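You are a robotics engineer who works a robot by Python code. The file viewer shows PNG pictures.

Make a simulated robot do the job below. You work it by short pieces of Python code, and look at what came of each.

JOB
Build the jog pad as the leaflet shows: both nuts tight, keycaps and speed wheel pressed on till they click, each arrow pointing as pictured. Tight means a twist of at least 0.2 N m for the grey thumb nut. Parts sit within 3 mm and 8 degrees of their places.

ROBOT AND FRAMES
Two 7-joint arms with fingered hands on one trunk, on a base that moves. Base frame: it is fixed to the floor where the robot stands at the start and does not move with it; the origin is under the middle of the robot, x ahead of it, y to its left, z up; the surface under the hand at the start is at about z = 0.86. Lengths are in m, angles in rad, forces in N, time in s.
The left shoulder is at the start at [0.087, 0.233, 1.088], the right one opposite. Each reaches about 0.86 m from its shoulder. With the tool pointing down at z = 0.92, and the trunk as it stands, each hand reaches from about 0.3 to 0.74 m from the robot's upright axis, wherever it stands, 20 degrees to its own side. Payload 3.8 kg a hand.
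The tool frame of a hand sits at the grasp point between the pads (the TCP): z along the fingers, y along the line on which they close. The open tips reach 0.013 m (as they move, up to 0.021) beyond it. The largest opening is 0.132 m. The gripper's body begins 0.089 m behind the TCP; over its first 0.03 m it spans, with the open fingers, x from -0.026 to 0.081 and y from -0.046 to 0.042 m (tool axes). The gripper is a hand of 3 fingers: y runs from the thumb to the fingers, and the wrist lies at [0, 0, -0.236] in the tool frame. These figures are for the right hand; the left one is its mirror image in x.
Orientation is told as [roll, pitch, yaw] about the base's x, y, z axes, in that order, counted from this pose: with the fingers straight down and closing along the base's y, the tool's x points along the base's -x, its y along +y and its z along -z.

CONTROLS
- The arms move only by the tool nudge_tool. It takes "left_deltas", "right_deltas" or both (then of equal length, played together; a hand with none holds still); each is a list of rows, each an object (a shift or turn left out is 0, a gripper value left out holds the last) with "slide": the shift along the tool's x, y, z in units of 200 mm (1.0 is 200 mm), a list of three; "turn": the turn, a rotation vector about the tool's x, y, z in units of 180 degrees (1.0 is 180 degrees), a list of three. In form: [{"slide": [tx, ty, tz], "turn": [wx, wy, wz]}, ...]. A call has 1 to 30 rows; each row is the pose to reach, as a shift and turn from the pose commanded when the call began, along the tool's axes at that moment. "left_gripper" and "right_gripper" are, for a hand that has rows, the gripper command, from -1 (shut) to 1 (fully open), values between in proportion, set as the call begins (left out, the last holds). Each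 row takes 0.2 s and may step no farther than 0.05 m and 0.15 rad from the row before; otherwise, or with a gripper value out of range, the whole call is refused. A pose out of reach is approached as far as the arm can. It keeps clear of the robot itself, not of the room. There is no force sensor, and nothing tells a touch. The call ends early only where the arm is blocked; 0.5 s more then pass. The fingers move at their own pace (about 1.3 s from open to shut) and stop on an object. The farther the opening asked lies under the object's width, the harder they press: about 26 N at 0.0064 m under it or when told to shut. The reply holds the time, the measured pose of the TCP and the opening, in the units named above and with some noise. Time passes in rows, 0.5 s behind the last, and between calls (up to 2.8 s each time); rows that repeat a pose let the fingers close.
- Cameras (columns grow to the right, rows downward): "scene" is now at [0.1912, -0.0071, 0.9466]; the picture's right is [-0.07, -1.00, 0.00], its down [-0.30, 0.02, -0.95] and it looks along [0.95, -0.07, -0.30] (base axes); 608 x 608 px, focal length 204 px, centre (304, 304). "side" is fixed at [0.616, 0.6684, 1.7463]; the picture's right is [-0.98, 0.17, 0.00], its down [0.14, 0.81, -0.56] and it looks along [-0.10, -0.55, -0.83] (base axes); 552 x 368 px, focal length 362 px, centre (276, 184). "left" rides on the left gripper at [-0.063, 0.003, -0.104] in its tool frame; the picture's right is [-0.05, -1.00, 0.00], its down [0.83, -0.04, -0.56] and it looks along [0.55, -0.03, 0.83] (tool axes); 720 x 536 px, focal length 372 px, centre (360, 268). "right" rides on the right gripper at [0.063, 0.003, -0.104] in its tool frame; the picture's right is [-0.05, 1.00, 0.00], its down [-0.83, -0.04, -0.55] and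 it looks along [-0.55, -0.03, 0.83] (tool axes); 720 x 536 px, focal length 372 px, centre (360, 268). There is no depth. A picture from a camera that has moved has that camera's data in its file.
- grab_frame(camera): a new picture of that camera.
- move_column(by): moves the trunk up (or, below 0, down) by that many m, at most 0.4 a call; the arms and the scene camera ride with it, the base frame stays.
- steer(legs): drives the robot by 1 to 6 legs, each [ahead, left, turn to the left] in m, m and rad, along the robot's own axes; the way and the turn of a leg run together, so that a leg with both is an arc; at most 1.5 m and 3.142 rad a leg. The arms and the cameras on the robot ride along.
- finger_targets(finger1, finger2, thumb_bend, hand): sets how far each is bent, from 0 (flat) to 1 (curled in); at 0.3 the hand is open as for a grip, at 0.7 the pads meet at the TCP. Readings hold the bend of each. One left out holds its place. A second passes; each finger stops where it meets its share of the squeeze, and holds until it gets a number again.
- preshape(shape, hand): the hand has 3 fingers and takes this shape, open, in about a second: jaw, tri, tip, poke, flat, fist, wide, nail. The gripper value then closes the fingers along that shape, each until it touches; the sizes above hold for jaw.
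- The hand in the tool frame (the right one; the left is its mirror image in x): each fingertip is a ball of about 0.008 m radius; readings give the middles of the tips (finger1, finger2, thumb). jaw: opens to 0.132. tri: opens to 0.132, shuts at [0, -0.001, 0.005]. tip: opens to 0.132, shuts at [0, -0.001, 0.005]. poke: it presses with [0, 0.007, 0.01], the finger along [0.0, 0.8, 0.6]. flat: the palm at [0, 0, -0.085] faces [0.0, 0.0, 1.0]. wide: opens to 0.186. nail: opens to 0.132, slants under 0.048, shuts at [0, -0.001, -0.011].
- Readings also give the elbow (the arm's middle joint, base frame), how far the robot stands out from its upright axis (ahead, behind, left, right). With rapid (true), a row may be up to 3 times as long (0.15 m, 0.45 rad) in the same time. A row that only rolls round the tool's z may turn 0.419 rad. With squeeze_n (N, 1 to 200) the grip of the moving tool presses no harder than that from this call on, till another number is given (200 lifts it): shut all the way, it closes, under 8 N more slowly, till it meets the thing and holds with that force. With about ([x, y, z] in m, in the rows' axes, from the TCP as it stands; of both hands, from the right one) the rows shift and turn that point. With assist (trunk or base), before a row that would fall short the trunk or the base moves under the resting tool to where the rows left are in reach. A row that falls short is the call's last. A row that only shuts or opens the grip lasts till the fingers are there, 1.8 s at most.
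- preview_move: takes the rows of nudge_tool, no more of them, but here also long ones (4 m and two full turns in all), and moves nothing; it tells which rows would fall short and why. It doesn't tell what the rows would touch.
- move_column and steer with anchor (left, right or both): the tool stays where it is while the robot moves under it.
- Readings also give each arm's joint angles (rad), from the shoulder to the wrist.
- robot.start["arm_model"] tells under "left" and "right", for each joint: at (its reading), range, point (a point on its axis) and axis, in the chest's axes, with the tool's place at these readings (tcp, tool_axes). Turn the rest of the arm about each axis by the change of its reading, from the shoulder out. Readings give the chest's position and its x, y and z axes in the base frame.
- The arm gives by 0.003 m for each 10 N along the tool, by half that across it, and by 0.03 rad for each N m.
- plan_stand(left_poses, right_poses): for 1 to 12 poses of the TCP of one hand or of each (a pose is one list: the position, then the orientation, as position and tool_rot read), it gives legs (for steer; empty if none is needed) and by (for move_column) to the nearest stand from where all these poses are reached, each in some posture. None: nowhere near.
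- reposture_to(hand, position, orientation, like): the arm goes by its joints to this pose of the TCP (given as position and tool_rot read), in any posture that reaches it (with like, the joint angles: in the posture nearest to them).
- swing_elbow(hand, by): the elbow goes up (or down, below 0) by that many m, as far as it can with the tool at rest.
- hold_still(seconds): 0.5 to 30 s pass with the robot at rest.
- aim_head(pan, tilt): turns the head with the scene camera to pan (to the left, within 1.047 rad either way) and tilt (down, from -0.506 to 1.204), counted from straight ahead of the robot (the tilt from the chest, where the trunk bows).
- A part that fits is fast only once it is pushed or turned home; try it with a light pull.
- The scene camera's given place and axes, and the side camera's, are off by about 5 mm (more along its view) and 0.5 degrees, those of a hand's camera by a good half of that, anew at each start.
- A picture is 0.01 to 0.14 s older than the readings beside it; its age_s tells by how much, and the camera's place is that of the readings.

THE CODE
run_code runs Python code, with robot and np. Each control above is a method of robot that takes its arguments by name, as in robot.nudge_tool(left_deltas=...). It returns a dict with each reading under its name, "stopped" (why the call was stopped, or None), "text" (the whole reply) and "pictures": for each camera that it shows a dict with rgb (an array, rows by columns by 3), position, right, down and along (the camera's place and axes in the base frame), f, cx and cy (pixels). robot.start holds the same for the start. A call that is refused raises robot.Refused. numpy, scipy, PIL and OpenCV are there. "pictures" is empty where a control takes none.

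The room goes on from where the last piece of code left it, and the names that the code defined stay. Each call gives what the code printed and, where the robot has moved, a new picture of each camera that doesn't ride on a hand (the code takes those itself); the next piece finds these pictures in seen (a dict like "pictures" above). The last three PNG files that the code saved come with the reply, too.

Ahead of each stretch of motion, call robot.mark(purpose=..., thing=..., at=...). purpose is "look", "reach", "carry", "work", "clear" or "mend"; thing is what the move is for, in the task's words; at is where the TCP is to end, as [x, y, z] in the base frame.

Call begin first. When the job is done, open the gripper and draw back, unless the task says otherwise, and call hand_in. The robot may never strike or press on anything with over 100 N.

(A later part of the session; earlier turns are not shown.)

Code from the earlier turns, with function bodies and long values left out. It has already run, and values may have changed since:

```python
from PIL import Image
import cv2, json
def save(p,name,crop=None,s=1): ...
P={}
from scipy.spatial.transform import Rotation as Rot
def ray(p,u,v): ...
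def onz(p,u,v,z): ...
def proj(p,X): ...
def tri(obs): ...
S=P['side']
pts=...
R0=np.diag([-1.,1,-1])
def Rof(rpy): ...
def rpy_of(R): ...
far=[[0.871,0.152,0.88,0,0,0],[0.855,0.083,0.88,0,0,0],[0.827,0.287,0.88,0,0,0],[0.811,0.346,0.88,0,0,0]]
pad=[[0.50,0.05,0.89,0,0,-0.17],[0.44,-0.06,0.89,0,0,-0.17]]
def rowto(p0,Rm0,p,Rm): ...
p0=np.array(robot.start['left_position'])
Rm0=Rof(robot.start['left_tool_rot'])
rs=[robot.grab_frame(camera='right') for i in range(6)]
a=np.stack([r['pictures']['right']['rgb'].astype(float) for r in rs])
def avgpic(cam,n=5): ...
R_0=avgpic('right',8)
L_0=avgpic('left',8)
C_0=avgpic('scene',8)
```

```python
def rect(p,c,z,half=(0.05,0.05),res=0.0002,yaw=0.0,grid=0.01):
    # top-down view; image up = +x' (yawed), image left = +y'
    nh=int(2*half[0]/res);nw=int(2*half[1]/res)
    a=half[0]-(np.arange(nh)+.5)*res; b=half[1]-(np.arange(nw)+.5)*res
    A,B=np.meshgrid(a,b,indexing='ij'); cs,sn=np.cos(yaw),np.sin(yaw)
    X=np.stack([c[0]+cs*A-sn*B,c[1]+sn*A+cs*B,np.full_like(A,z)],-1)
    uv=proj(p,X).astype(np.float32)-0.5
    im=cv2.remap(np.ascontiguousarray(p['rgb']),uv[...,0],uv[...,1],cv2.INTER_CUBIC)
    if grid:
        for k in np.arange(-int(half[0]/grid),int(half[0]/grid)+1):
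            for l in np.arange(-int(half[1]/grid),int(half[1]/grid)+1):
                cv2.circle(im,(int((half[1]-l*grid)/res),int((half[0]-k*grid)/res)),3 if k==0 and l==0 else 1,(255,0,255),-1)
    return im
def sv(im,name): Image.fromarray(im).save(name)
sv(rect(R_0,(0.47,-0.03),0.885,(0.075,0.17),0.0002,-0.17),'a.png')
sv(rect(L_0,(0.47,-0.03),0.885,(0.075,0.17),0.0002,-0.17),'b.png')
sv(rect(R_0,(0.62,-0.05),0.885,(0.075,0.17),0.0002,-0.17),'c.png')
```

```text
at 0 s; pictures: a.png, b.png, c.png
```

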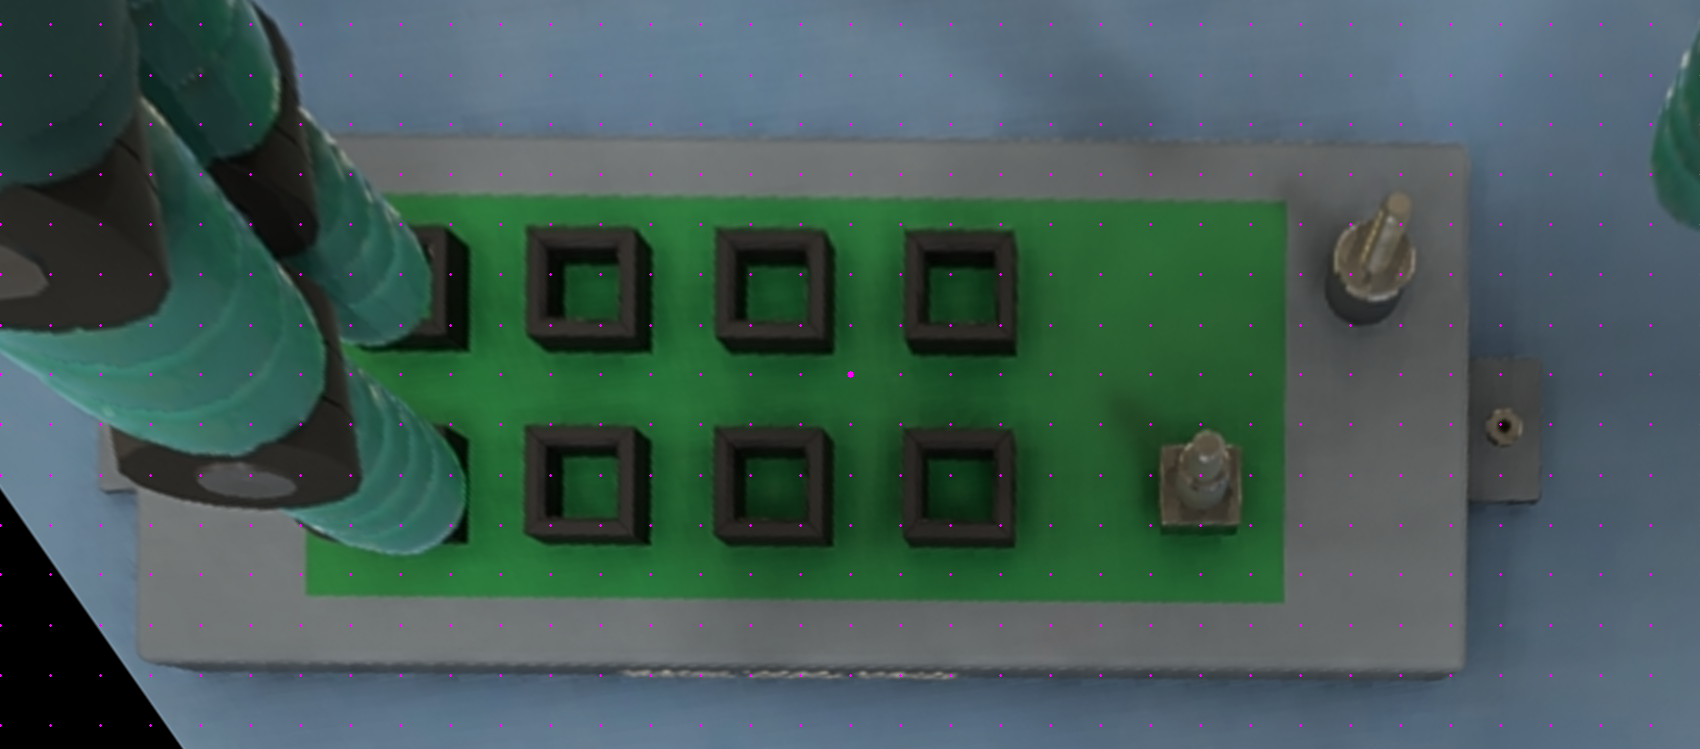

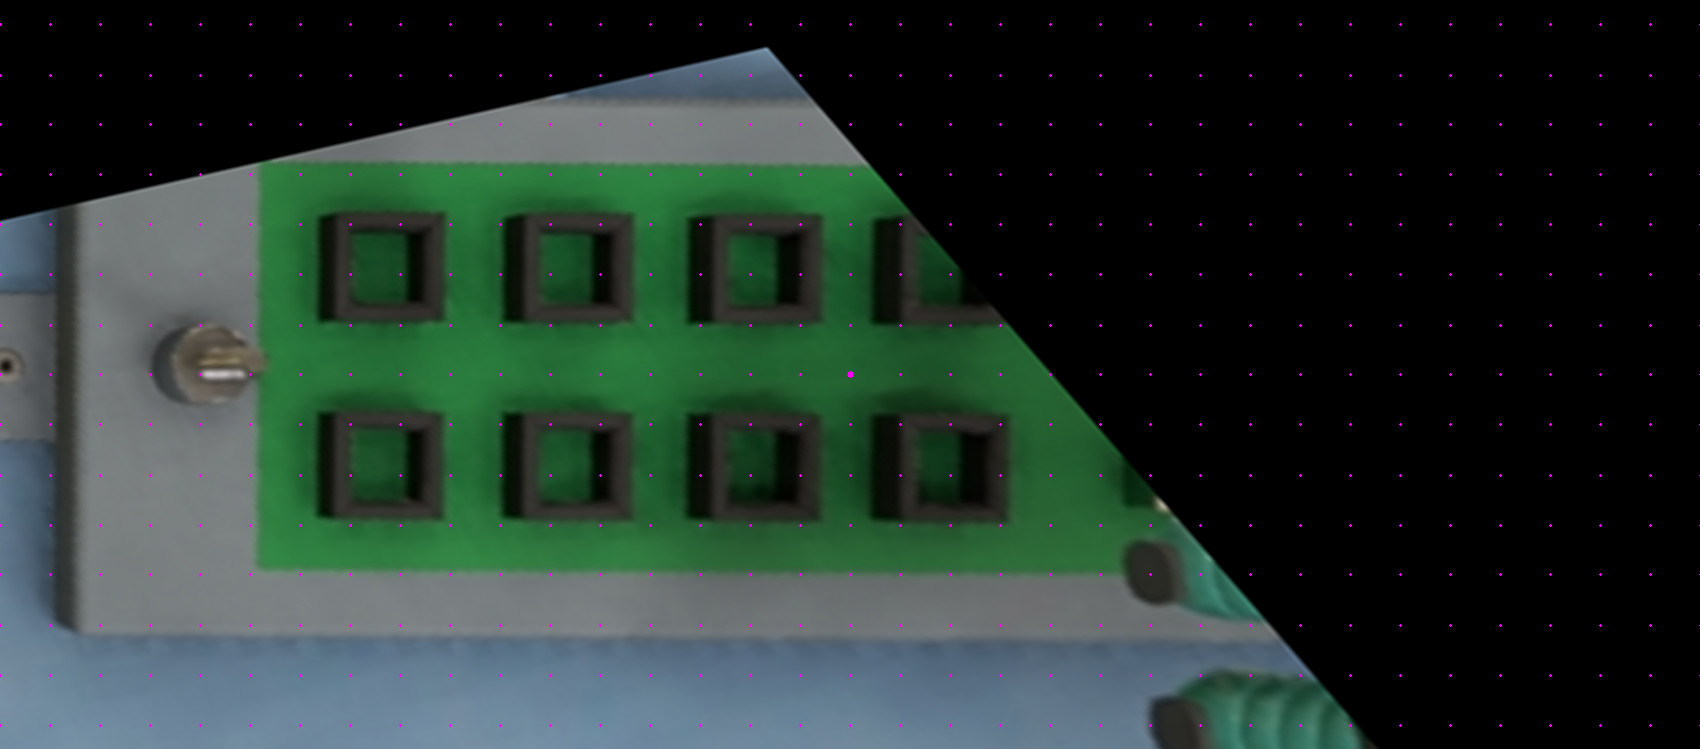

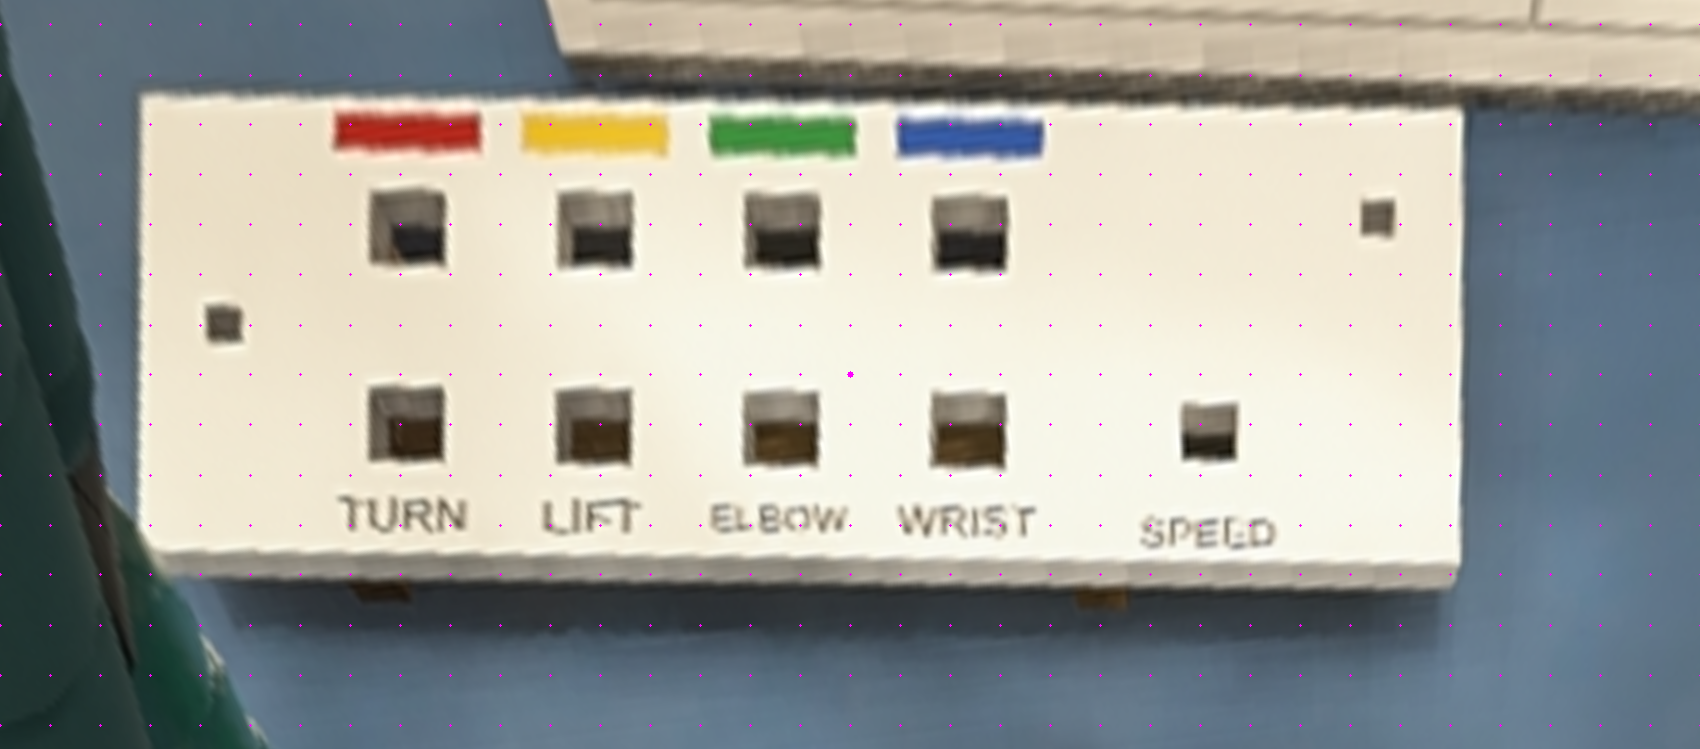

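```python
ST=dict(robot.start)
CMD={h:[np.array(robot.start[h+'_position']),Rof([0,0,0])] for h in ['left','right']}
LOG=[]
def upd(r):
    global ST
    for k,v in r.items():
        if k not in('pictures',): ST[k]=v
    LOG.append({k:v for k,v in r.items() if k!='pictures'})
    if r.get('stopped'): print('STOPPED',r['stopped'])
    return r
def meas(h): return np.array(ST[h+'_position']),Rof(ST[h+'_tool_rot'])
def show(h):
    p,R=meas(h)
    print('t',ST['t'],h,p,np.array(ST[h+'_tool_rot']),'err mm',((p-CMD[h][0])*1000).round(1),'rot err',Rot.from_matrix(R@CMD[h][1].T).as_rotvec().round(4),'w',ST[h+'_gripper_width'],'bend',ST[h+'_bend'],'tips',(np.array(ST[h+'_fingertips'])*1000).round(1).tolist(),'q',ST[h+'_joint angles'])
def Ry(yaw): return Rof([0,0,yaw])
def gv(w): return float(np.clip(w/0.132*2-1,-1,1))
def bez(C,n=200):
    C=np.array(C,float);t=np.linspace(0,1,n)[:,None];from math import comb
    m=len(C)-1
    return sum(comb(m,i)*t**i*(1-t)**(m-i)*C[i] for i in range(m+1))
def plan(h,ctrl,R1=None,v=0.042,w=0.135,ramp=2.0,rv=None,rwin=(0,1)):
    p0,Ra=CMD[h]
    pts=bez([p0]+[np.array(c,float) for c in ctrl])
    if rv is None: rv=np.zeros(3) if R1 is None else Rot.from_matrix(R1@Ra.T).as_rotvec()
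    L=np.r_[0,np.cumsum(np.linalg.norm(np.diff(pts,axis=0),axis=1))]
    s=L/L[-1] if L[-1]>1e-6 else np.linspace(0,1,len(pts))
    fr=np.clip((s-rwin[0])/(rwin[1]-rwin[0]),0,1)
    cost=np.r_[0,np.cumsum(np.maximum(np.diff(L)/v,np.diff(fr)*np.linalg.norm(rv)/w)+1e-9)]
    T=cost[-1]; N=max(1,int(np.ceil(T+min(ramp,T))))
    a=min(ramp,N/2); tt=np.linspace(0,N,N*50+1); vel=np.minimum(1,np.minimum(tt,N-tt)/a) if a>0 else np.ones_like(tt)
    S_=np.cumsum(vel); S_=S_/S_[-1]*T
    out=[]
    for i in range(1,N+1):
        c=S_[i*50]; 
        out.append((np.array([np.interp(c,cost,pts[:,k]) for k in range(3)]),Rot.from_rotvec(rv*np.interp(c,cost,fr)).as_matrix()@Ra))
    return out
def rows(h,poses): return [rowto(CMD[h][0],CMD[h][1],p,R) for p,R in poses]
def run(left=None,right=None,lg=None,rg=None,**kw):
    d={'left':left,'right':right};g={'left':lg,'right':rg}
    n=max(len(x) for x in d.values() if x)
    for h in d:
        if d[h]: d[h]=list(d[h])+[d[h][-1]]*(n-len(d[h]))
    for i in range(0,n,30):
        a=dict(kw)
        for h in d:
            if d[h]:
                a[h+'_deltas']=rows(h,d[h][i:i+30])
                if g[h] is not None: a[h+'_gripper']=g[h]
        r=upd(robot.nudge_tool(**a))
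        for h in d:
            if d[h]: CMD[h]=[np.array(d[h][min(i+29,n-1)][0]),d[h][min(i+29,n-1)][1]]
        first=r['text'].split('\n')
        extra=[l for l in first if ':' not in l or 'short' in l or 'block' in l]
        if extra: print('MSG',extra)
        if r.get('stopped'): break
    return r
def go(h,poses,g=None,**kw):
    return run(**{h:poses,h[0]+'g':g},**kw)
def prev(h,poses):
    return robot.preview_move(**{h+'_deltas':rows(h,poses[:30])})['text']
PICS=[]
def pic(h,n=4):
    q=avgpic(h,n); q['tcp'],q['R']=meas(h); q['cmd']=[CMD[h][0].copy(),CMD[h][1].copy()]; q['tips']=np.array(ST[h+'_fingertips']); q['hand']=h; q['id']=len(PICS); PICS.append(q); return q
for q,h in [(R_0,'right'),(L_0,'left')]:
    q['tcp'],q['R']=meas(h);q['cmd']=[CMD[h][0].copy(),CMD[h][1].copy()];q['tips']=np.array(ST[h+'_fingertips']);q['hand']=h;q['id']=len(PICS);PICS.append(q)
sv(rect(R_0,(0.444,-0.285),0.876,(0.025,0.025),0.0001,0),'a.png')
robot.mark(purpose='reach',thing='switch',at=[0.444,-0.285,0.885])
r=upd(robot.preshape(shape='tip',hand='right')); print(r['text'])
q=pic('right'); save(q,'b.png')
```

```text
t: 0.9
left_position: [0.4457, 0.2408, 1.1234]
left_tool_rot: [0.0, -0.001, 0.002]
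left_gripper_width: 0.1317
left_shape: jaw
left_bend: [0.3, 0.3, 0.3]
left_fingertips: [[-0.0117, 0.074, 0.0051], [0.0122, 0.074, 0.0049], [0.0004, -0.0743, 0.0038]]
left_joint angles: [2.351, 1.37, -1.154, 1.716, -1.073, 2.011, -0.552]
left_elbow: [0.2873, 0.4485, 1.2206]
right_position: [0.4323, -0.0764, 0.9873]
right_tool_rot: [0.001, -0.001, 0.0]
right_gripper_width: 0.1317
right_shape: tip
right_bend: [0.3, 0.3, 0.3]
right_fingertips: [[0.0125, 0.074, 0.0054], [-0.0113, 0.074, 0.0048], [-0.0001, -0.0741, 0.0038]]
right_joint angles: [1.963, 0.892, -0.897, 1.918, 1.785, -1.918, -0.056]
right_elbow: [0.3873, -0.3504, 1.1154]
trunk travel left (down, up): [-0.375, 0.107]
robot x, y, heading: [0.001, 0.0027, -0.003]
stands out: [0.534, 0.28, 0.52, 0.42]
chest position: [0.0408, -0.0011, 1.0728]
chest axes: [[0.8929, 0.0, -0.4503], [0.0, 1.0, 0.0], [0.4503, 0.0, 0.8929]]
head pan, tilt: [-0.073, 0.309]
at 1 s; pictures: scene, side, a.png, b.png
```

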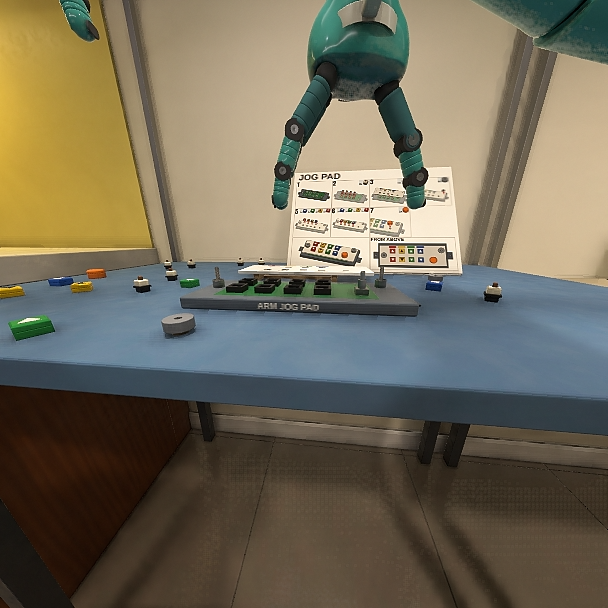

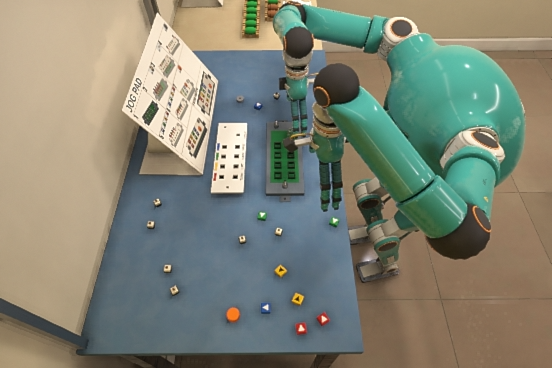

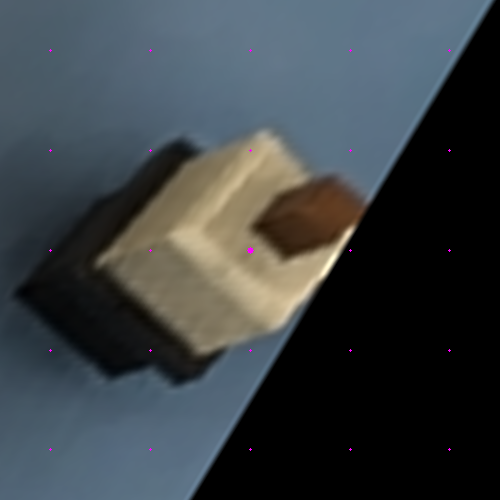

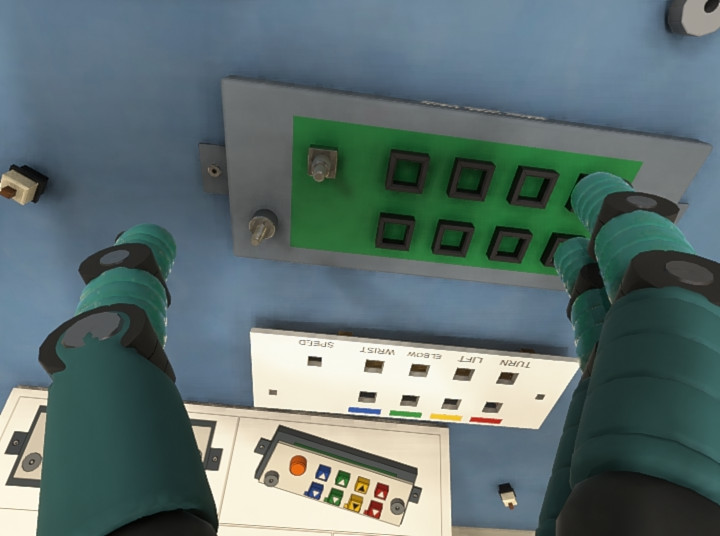

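```python
T=np.array([0.446,-0.287,0.93])
ps=plan('right',[[0.44,-0.2,0.99],T+[0,0,0.04],T],Ry(np.radians(-43)))
print(len(ps),prev('right',ps))
go('right',ps,gv(0.036)); show('right')
q=pic('right'); save(q,'a.png',None,1.5)
C_1=avgpic('scene',6); save(C_1,'b.png',(280,155,475,285),7)
```

```text
8 every row is in reach
right fingertips at the last pose, as now bent (base frame): [[0.488, -0.224, 0.925], [0.505, -0.241, 0.925], [0.395, -0.341, 0.926]]
t 3.0 right [ 0.4467 -0.2861  0.9295] [-0.001  0.002 -0.75 ] err mm [ 0.7  0.9 -0.5] rot err [0.0006 0.0021 0.0005] w 0.0359 bend [0.62, 0.62, 0.58] tips [[11.9, 21.5, 4.4], [-11.6, 20.9, 4.2], [-0.4, -27.1, 3.2]] q [1.796, 1.562, -1.077, 2.051, 1.806, -1.634, 0.124]
at 3 s; pictures: scene, side, a.png, b.png
```

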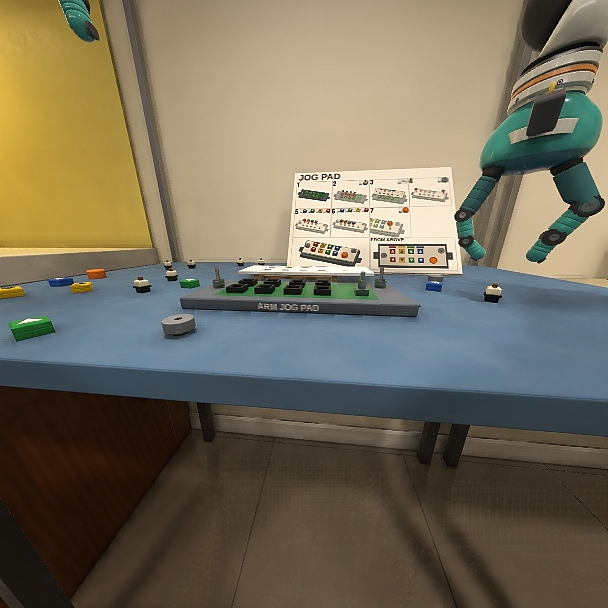

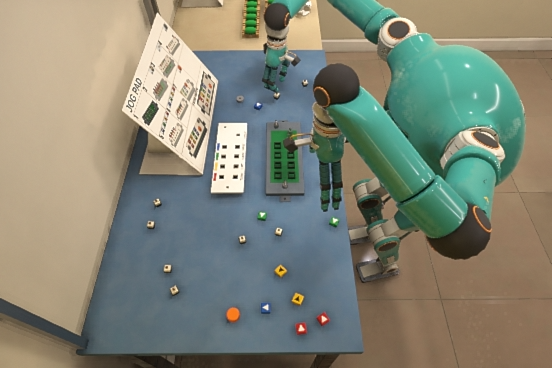

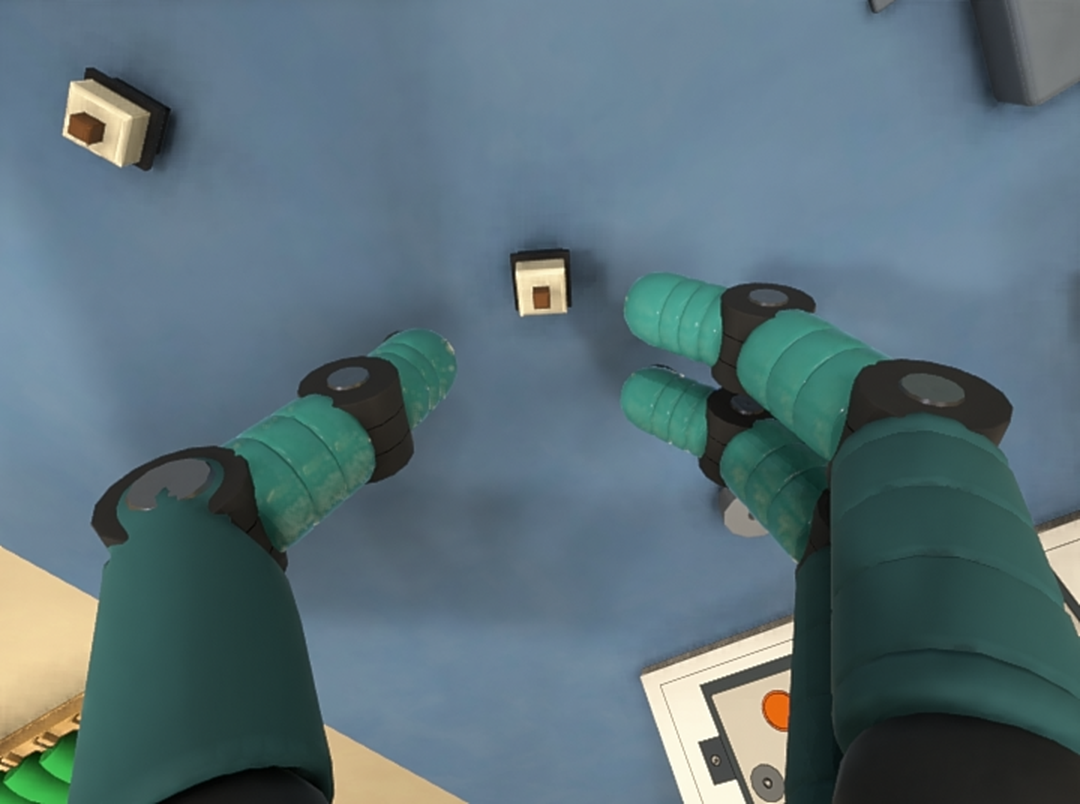

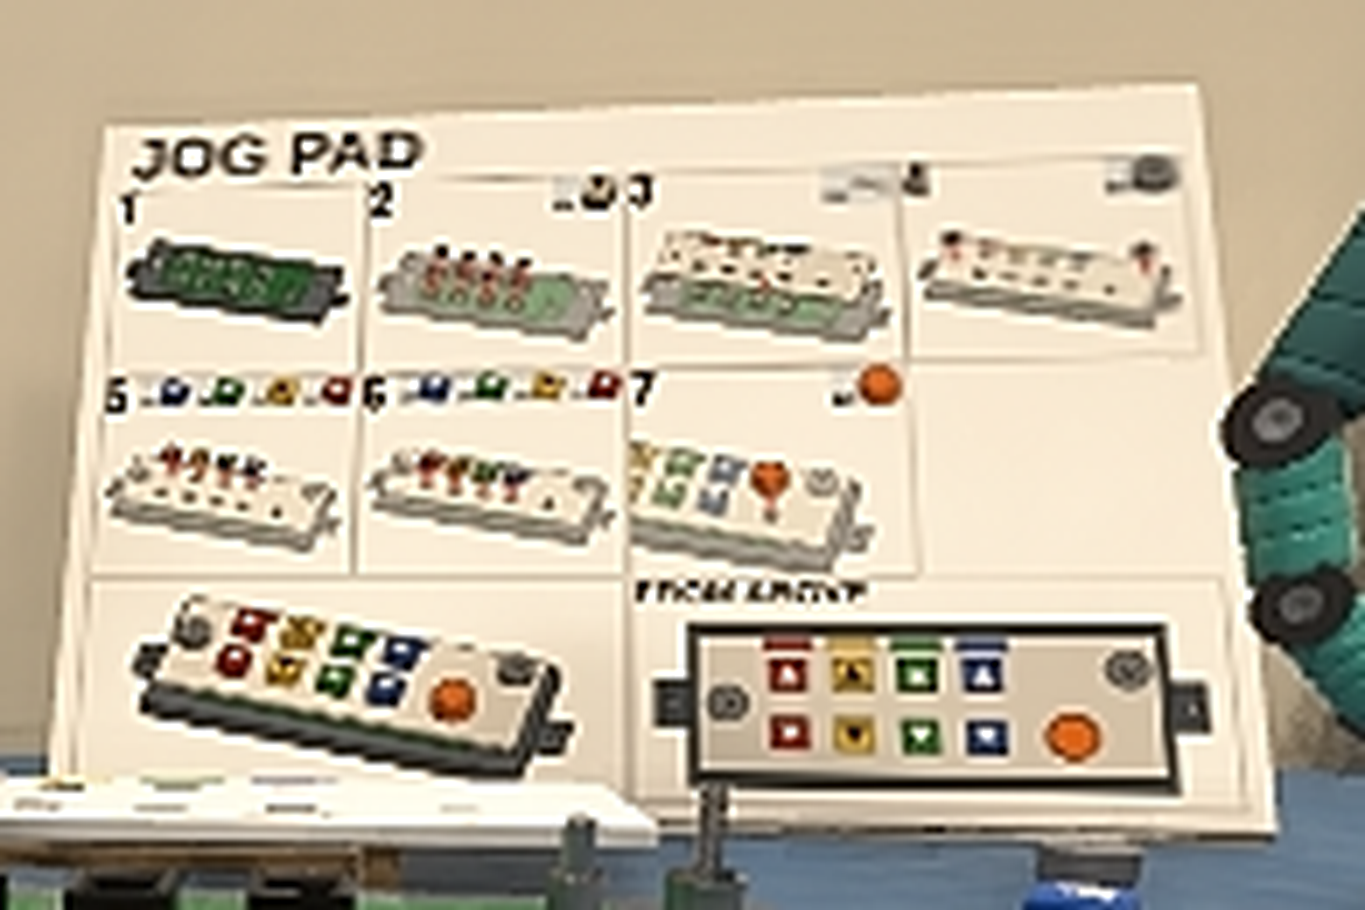

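```python
def zoom(p,box,s,circles=(),lines=(),pts=()):
    x0,y0,x1,y1=[int(b) for b in box]
    im=np.array(Image.fromarray(p['rgb']).crop((x0,y0,x1,y1)).resize(((x1-x0)*s,(y1-y0)*s),Image.BICUBIC))
    f=lambda uv:(int(round((uv[0]-x0)*s*16)),int(round((uv[1]-y0)*s*16)))
    for X,r in circles:
        d=np.array(X)-p['position'];n=d/np.linalg.norm(d);a=np.cross(n,[0,0,1.]);a/=np.linalg.norm(a);b=np.cross(n,a)
        for t in np.linspace(0,2*np.pi,40): cv2.circle(im,f(proj(p,X+r*(a*np.cos(t)+b*np.sin(t)))),16,(255,0,0),-1,cv2.LINE_AA,4)
    for A,B in lines: cv2.line(im,f(proj(p,A)),f(proj(p,B)),(255,0,255),1,cv2.LINE_AA,4)
    for X in pts: cv2.circle(im,f(proj(p,X)),32,(255,0,0),-1,cv2.LINE_AA,4)
    return im
def tipsw(q): return [q['tcp']+q['R']@t for t in q['tips']]
sv(zoom(q,(240,150,500,320),6,[(t,0.008) for t in tipsw(q)]),'a.png')
sv(np.hstack([zoom(R_0,(100,200,200,300),6,[(t,0.008) for t in tipsw(R_0)]),zoom(R_0,(540,160,640,260),6,[(t,0.008) for t in tipsw(R_0)]),zoom(R_0,(530,220,630,320),6,[(t,0.008) for t in tipsw(R_0)])]),'b.png')
sv(np.hstack([zoom(q,(330,155,390,225),12),zoom(q,(35,40,120,110),12)]),'c.png')
print(onz(q,70,82,0.876))
```

```text
[ 0.3363 -0.3304  0.876 ]
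at 3 s; pictures: a.png, b.png, c.png
```

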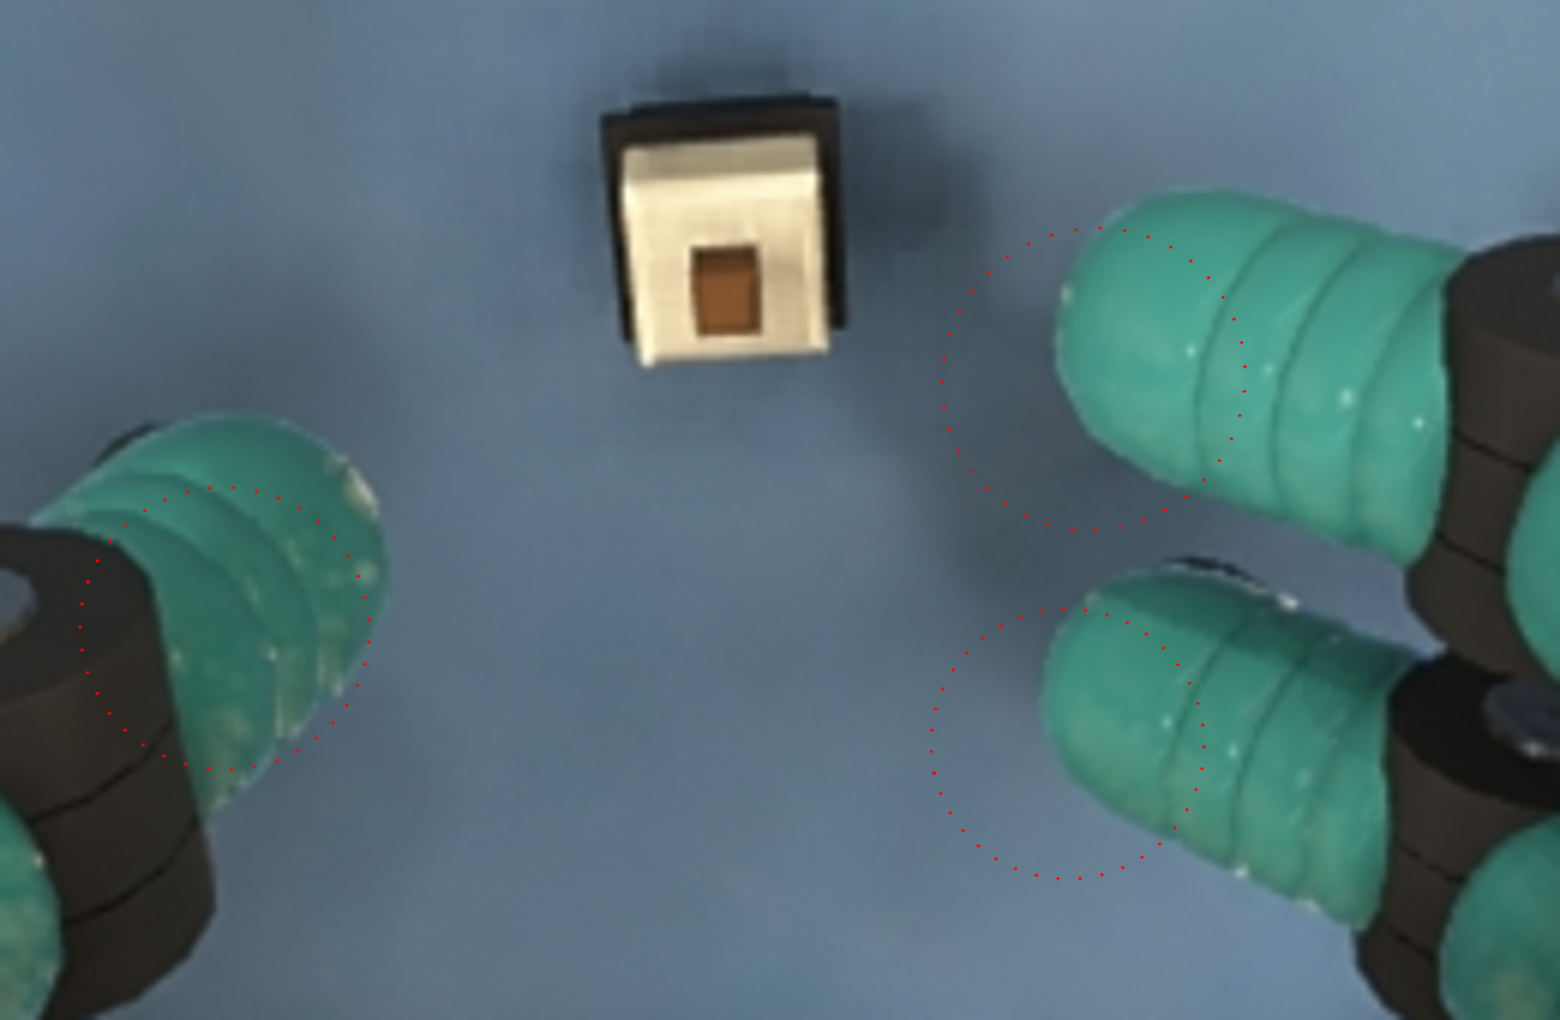

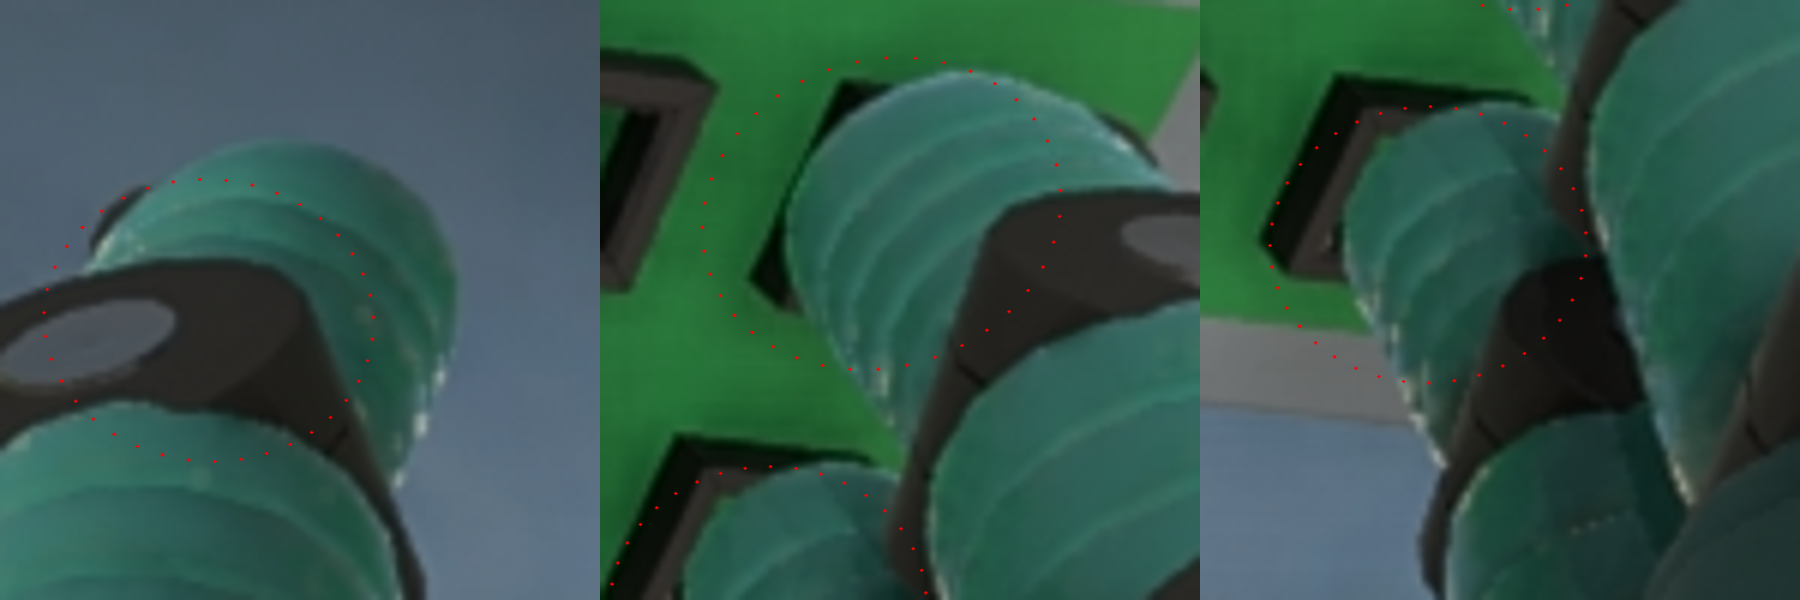

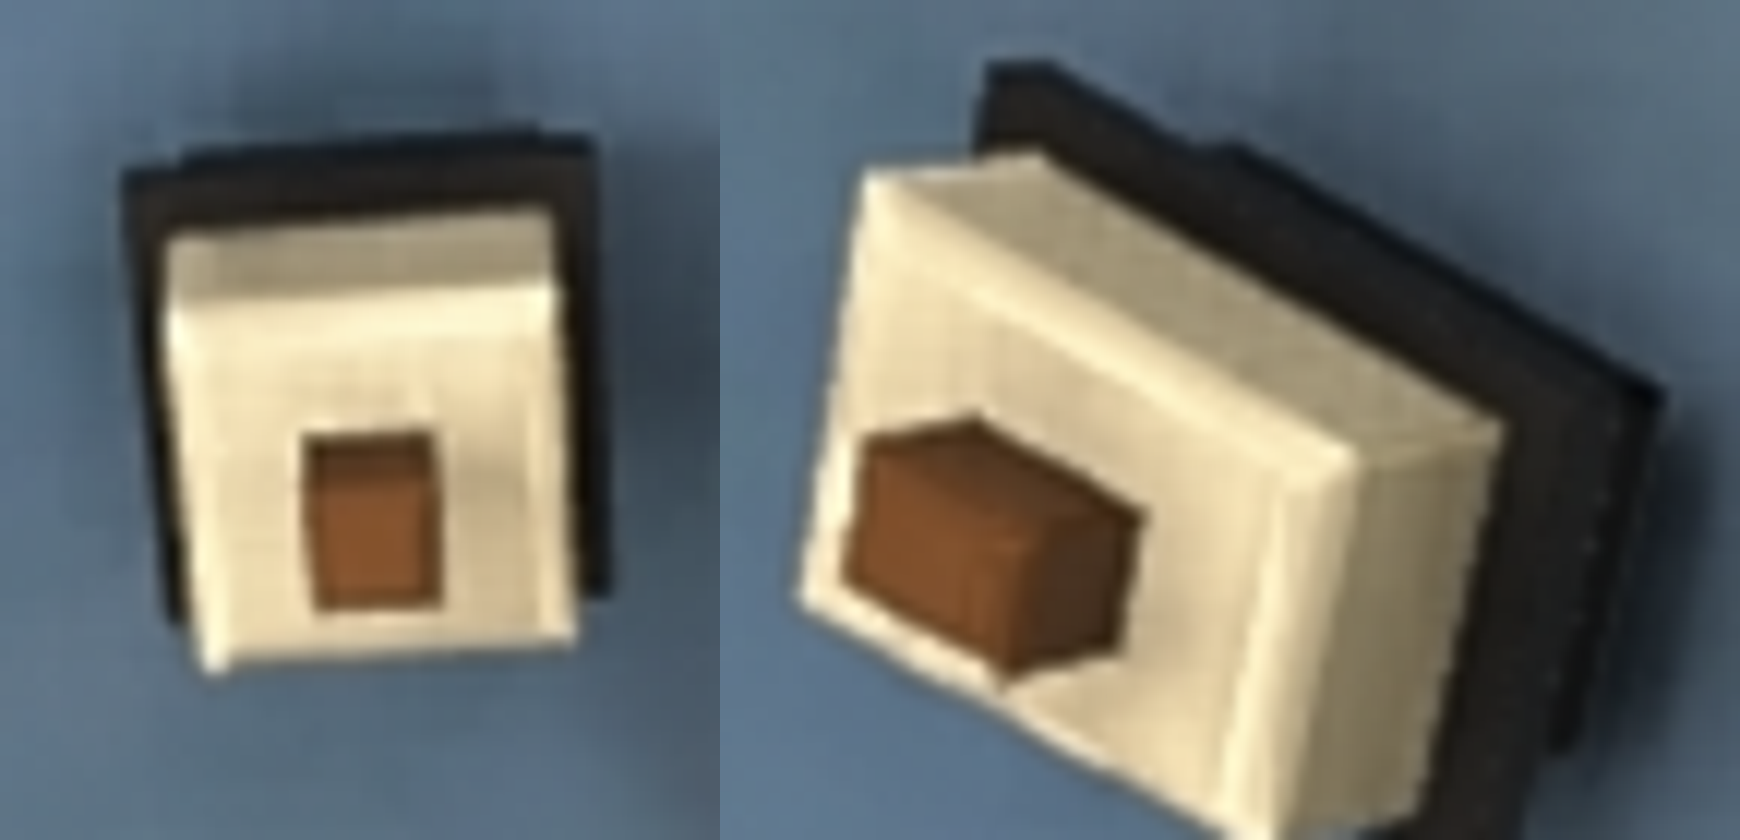

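```python
sv(zoom(C_1,(445,190,580,315),8,[(t,0.008) for t in tipsw(q)]),'a.png')
sv(zoom(C_0,(260,150,440,220),8,[(t,0.008) for t in tipsw(R_0)]),'b.png')
print(LOG[-1]['text'])
```

```text
t: 3.0
left_position: [0.4457, 0.241, 1.1234]
left_tool_rot: [-0.002, -0.001, 0.002]
left_gripper_width: 0.1317
left_shape: jaw
left_bend: [0.3, 0.3, 0.3]
left_fingertips: [[-0.0117, 0.074, 0.0051], [0.0122, 0.074, 0.0049], [0.0004, -0.0743, 0.0038]]
left_joint angles: [2.349, 1.372, -1.154, 1.716, -1.073, 2.009, -0.552]
left_elbow: [0.2873, 0.4485, 1.2206]
right_position: [0.4467, -0.2861, 0.9295]
right_tool_rot: [-0.001, 0.002, -0.75]
right_gripper_width: 0.0359
right_shape: tip
right_bend: [0.62, 0.62, 0.58]
right_fingertips: [[0.0119, 0.0215, 0.0044], [-0.0116, 0.0209, 0.0042], [-0.0004, -0.0271, 0.0032]]
right_joint angles: [1.796, 1.562, -1.077, 2.051, 1.806, -1.634, 0.124]
right_elbow: [0.2484, -0.5099, 1.1374]
right joints allow a turn about the tool's z of: [2.793, -3.142]
trunk travel left (down, up): [-0.375, 0.107]
robot x, y, heading: [0.001, 0.0027, -0.003]
stands out: [0.534, 0.28, 0.521, 0.579]
chest position: [0.0427, 0.0006, 1.075]
chest axes: [[0.8933, 0.0, -0.4495], [0.0, 1.0, -0.0001], [0.4495, 0.0001, 0.8933]]
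head pan, tilt: [-0.073, 0.309]
at 3 s; pictures: a.png, b.png
```

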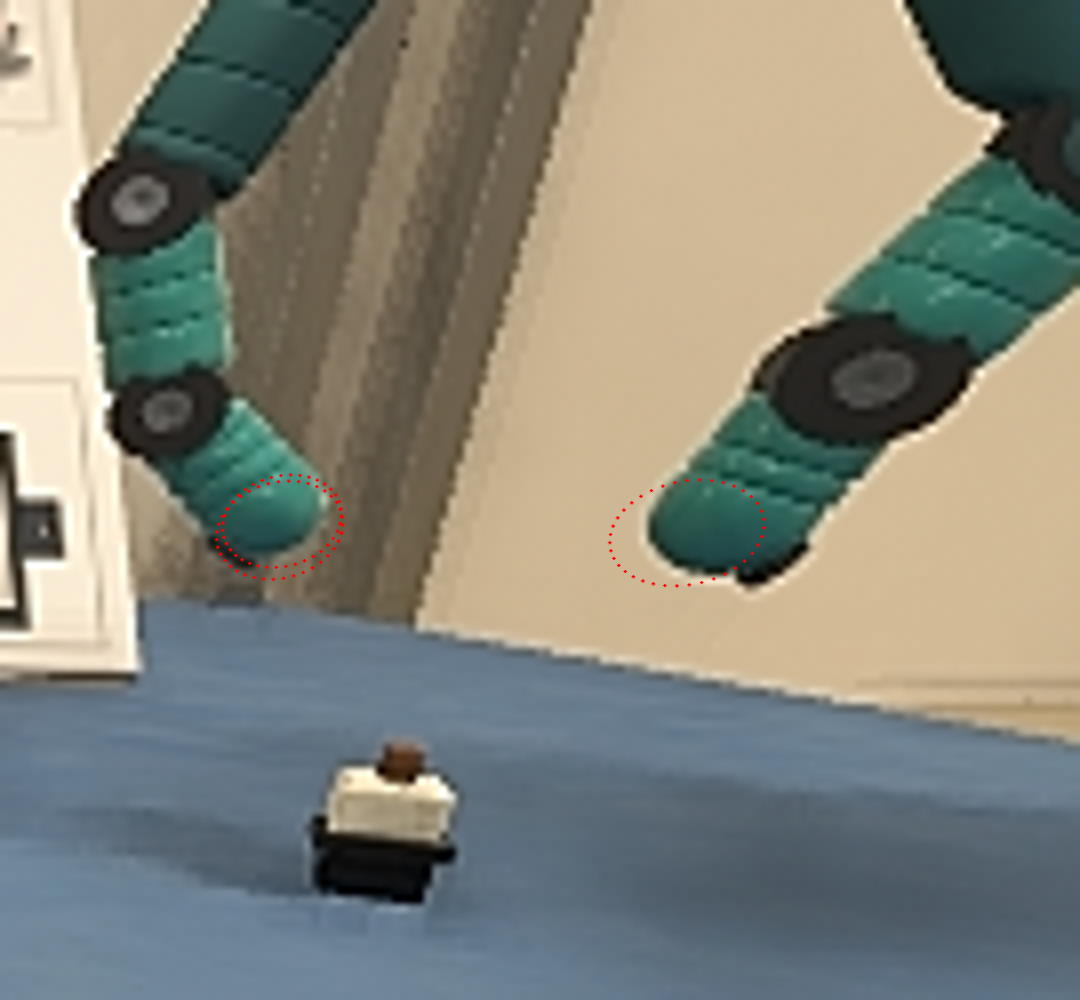

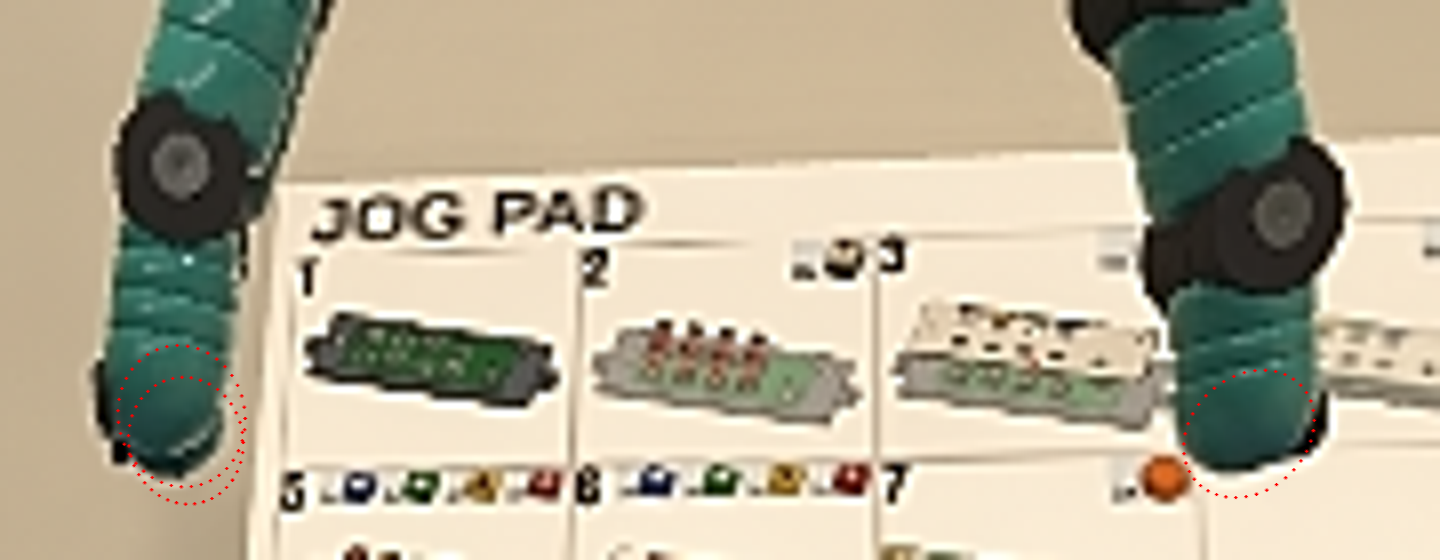

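```python
from scipy.special import ndtr
from scipy.optimize import least_squares
def ring(hx,hy,z,c=(0,0)): return np.array([[c[0]+hx,c[1]+hy,z],[c[0]-hx,c[1]+hy,z],[c[0]-hx,c[1]-hy,z],[c[0]+hx,c[1]-hy,z]])
def circ(r,z,c=(0,0),n=24):
    t=np.arange(n)*2*np.pi/n; return np.stack([c[0]+r*np.cos(t),c[1]+r*np.sin(t),np.full(n,z)],1)
def band(A,B):
    n=len(A); return [np.array([A[i],A[(i+1)%n],B[(i+1)%n],B[i]]) for i in range(n)]
def box(h,z0,z1,c=(0,0),hy=None):
    hy=h if hy is None else hy
    return band(ring(h,hy,z0,c),ring(h,hy,z1,c))+[ring(h,hy,z1,c)]
def cover(layers,cam,Rm,t,U,V,sig=0.65):
    cols=[];o=cam['position']
    A=np.ones((1,len(U)))
    for L in layers:
        cs=[]
        for F in L:
            W=F@Rm.T+t
            n=np.cross(W[1]-W[0],W[2]-W[1])
            if n@(o-W[0])<=0: cs.append(np.zeros(len(U))); continue
            uv=proj(cam,W); e=np.roll(uv,-1,0)-uv; ln=np.linalg.norm(e,axis=1)+1e-9
            d=((U[None]-uv[:,0:1])*e[:,1:2]-(V[None]-uv[:,1:2])*e[:,0:1])/ln[:,None]
            if len(F)==4:
                ph=ndtr(d/sig); c=np.maximum(ph[0]+ph[2]-1,0)*np.maximum(ph[1]+ph[3]-1,0)
            else: c=ndtr(d.min(0)/sig)
            cs.append(c)
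        cs=np.array(cs); s=cs.sum(0); cs=cs/np.maximum(s,1); s=np.minimum(s,1)
        A=np.vstack([A*(1-s),cs])
    return A
def fingermask(p):
    hsv=cv2.cvtColor(cv2.GaussianBlur(p['rgb'],(0,0),0.8),cv2.COLOR_RGB2HSV)
    m=((hsv[...,0]>72)&(hsv[...,0]<97)&(hsv[...,1]>70)).astype(np.uint8)
    m=cv2.morphologyEx(m,cv2.MORPH_OPEN,np.ones((4,4),np.uint8))
    m=cv2.morphologyEx(m,cv2.MORPH_CLOSE,np.ones((5,5),np.uint8))
    return cv2.dilate(m,np.ones((5,5),np.uint8))>0
def region(layers,cam,Rm,t,pad=3,extra=None):
    m=np.zeros(cam['rgb'].shape[:2],np.uint8)
    for L in layers:
        for F in L: cv2.fillConvexPoly(m,np.round(proj(cam,F@Rm.T+t)-.5).astype(np.int32),1)
    m=cv2.dilate(m,cv2.getStructuringElement(cv2.MORPH_ELLIPSE,(2*pad+1,2*pad+1)))>0
    if 'fm' not in cam: cam['fm']=fingermask(cam)
    m&=~cam['fm']
    if extra is not None: m&=~extra
    v,u=np.nonzero(m); return u+.5,v+.5,cam['rgb'][v,u].astype(float)
def resid(layers,cam,Rm,t,reg,sig=0.65,full=False):
    U,V,I=reg; A=cover(layers,cam,Rm,t,U,V,sig)
    un=(U-U.mean())/U.std();vn=(V-V.mean())/V.std()
    A=np.vstack([A,A[0]*un,A[0]*vn,A[0]*un*vn,A[0]*(un**2-vn**2)])
    c=np.linalg.solve(A@A.T+1e-2*np.eye(len(A)),A@(I-I.mean(0)))
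    r=A.T@c+I.mean(0)-I
    return r if full else r.ravel()
def wire(layers,cam,Rm,t):
    out=[]
    for L in layers:
        for F in L:
            W=F@Rm.T+t
            if np.cross(W[1]-W[0],W[2]-W[1])@(cam['position']-W[0])>0: out+=[(W[i],W[(i+1)%len(W)]) for i in range(len(W))]
    return out
def overlay(layers,cam,Rm,t,s=8,m=12):
    ls=wire(layers,cam,Rm,t); uv=proj(cam,np.array([l[0] for l in ls]))
    return zoom(cam,(*(uv.min(0)-m),*(uv.max(0)+m)),s,lines=ls)
def hcat(ims):
    H=max(i.shape[0] for i in ims); return np.hstack([np.pad(i,((0,H-i.shape[0]),(0,4),(0,0))) for i in ims])
def Rz(a): return Rot.from_euler('z',a).as_matrix()
def sw_model(d):
    hb,zb,hf,zf,hh,zh,hs,zs=np.array(d)*1e-3
    top=band(ring(hh,hh,zf),ring(hh,hh,zh-.0005))+band(ring(hh,hh,zh-.0005),ring(hh-.0012,hh-.0012,zh))+[ring(hh-.0012,hh-.0012,zh)]
    return [box(hb,0,zb),box(hf,zb,zf),top,box(hs,zh,zs)]
q1=PICS[3]
views=[(q1,[0.446,-0.287,-43]),(q1,[0.3363,-0.3304,-12]),(R_0,[0.446,-0.287,-43])]
sv(rect(q1,(0.3363,-0.3304),0.876,(0.025,0.025),0.0001,0),'b.png')
d0=[7,7,8.5,9,7,17,2.3,22]
sv(hcat([overlay(sw_model(d0),c,Rz(np.radians(x[2])),np.array([x[0],x[1],0.86])) for c,x in views]),'a.png')
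```

```text
at 3 s; pictures: b.png, a.png
```

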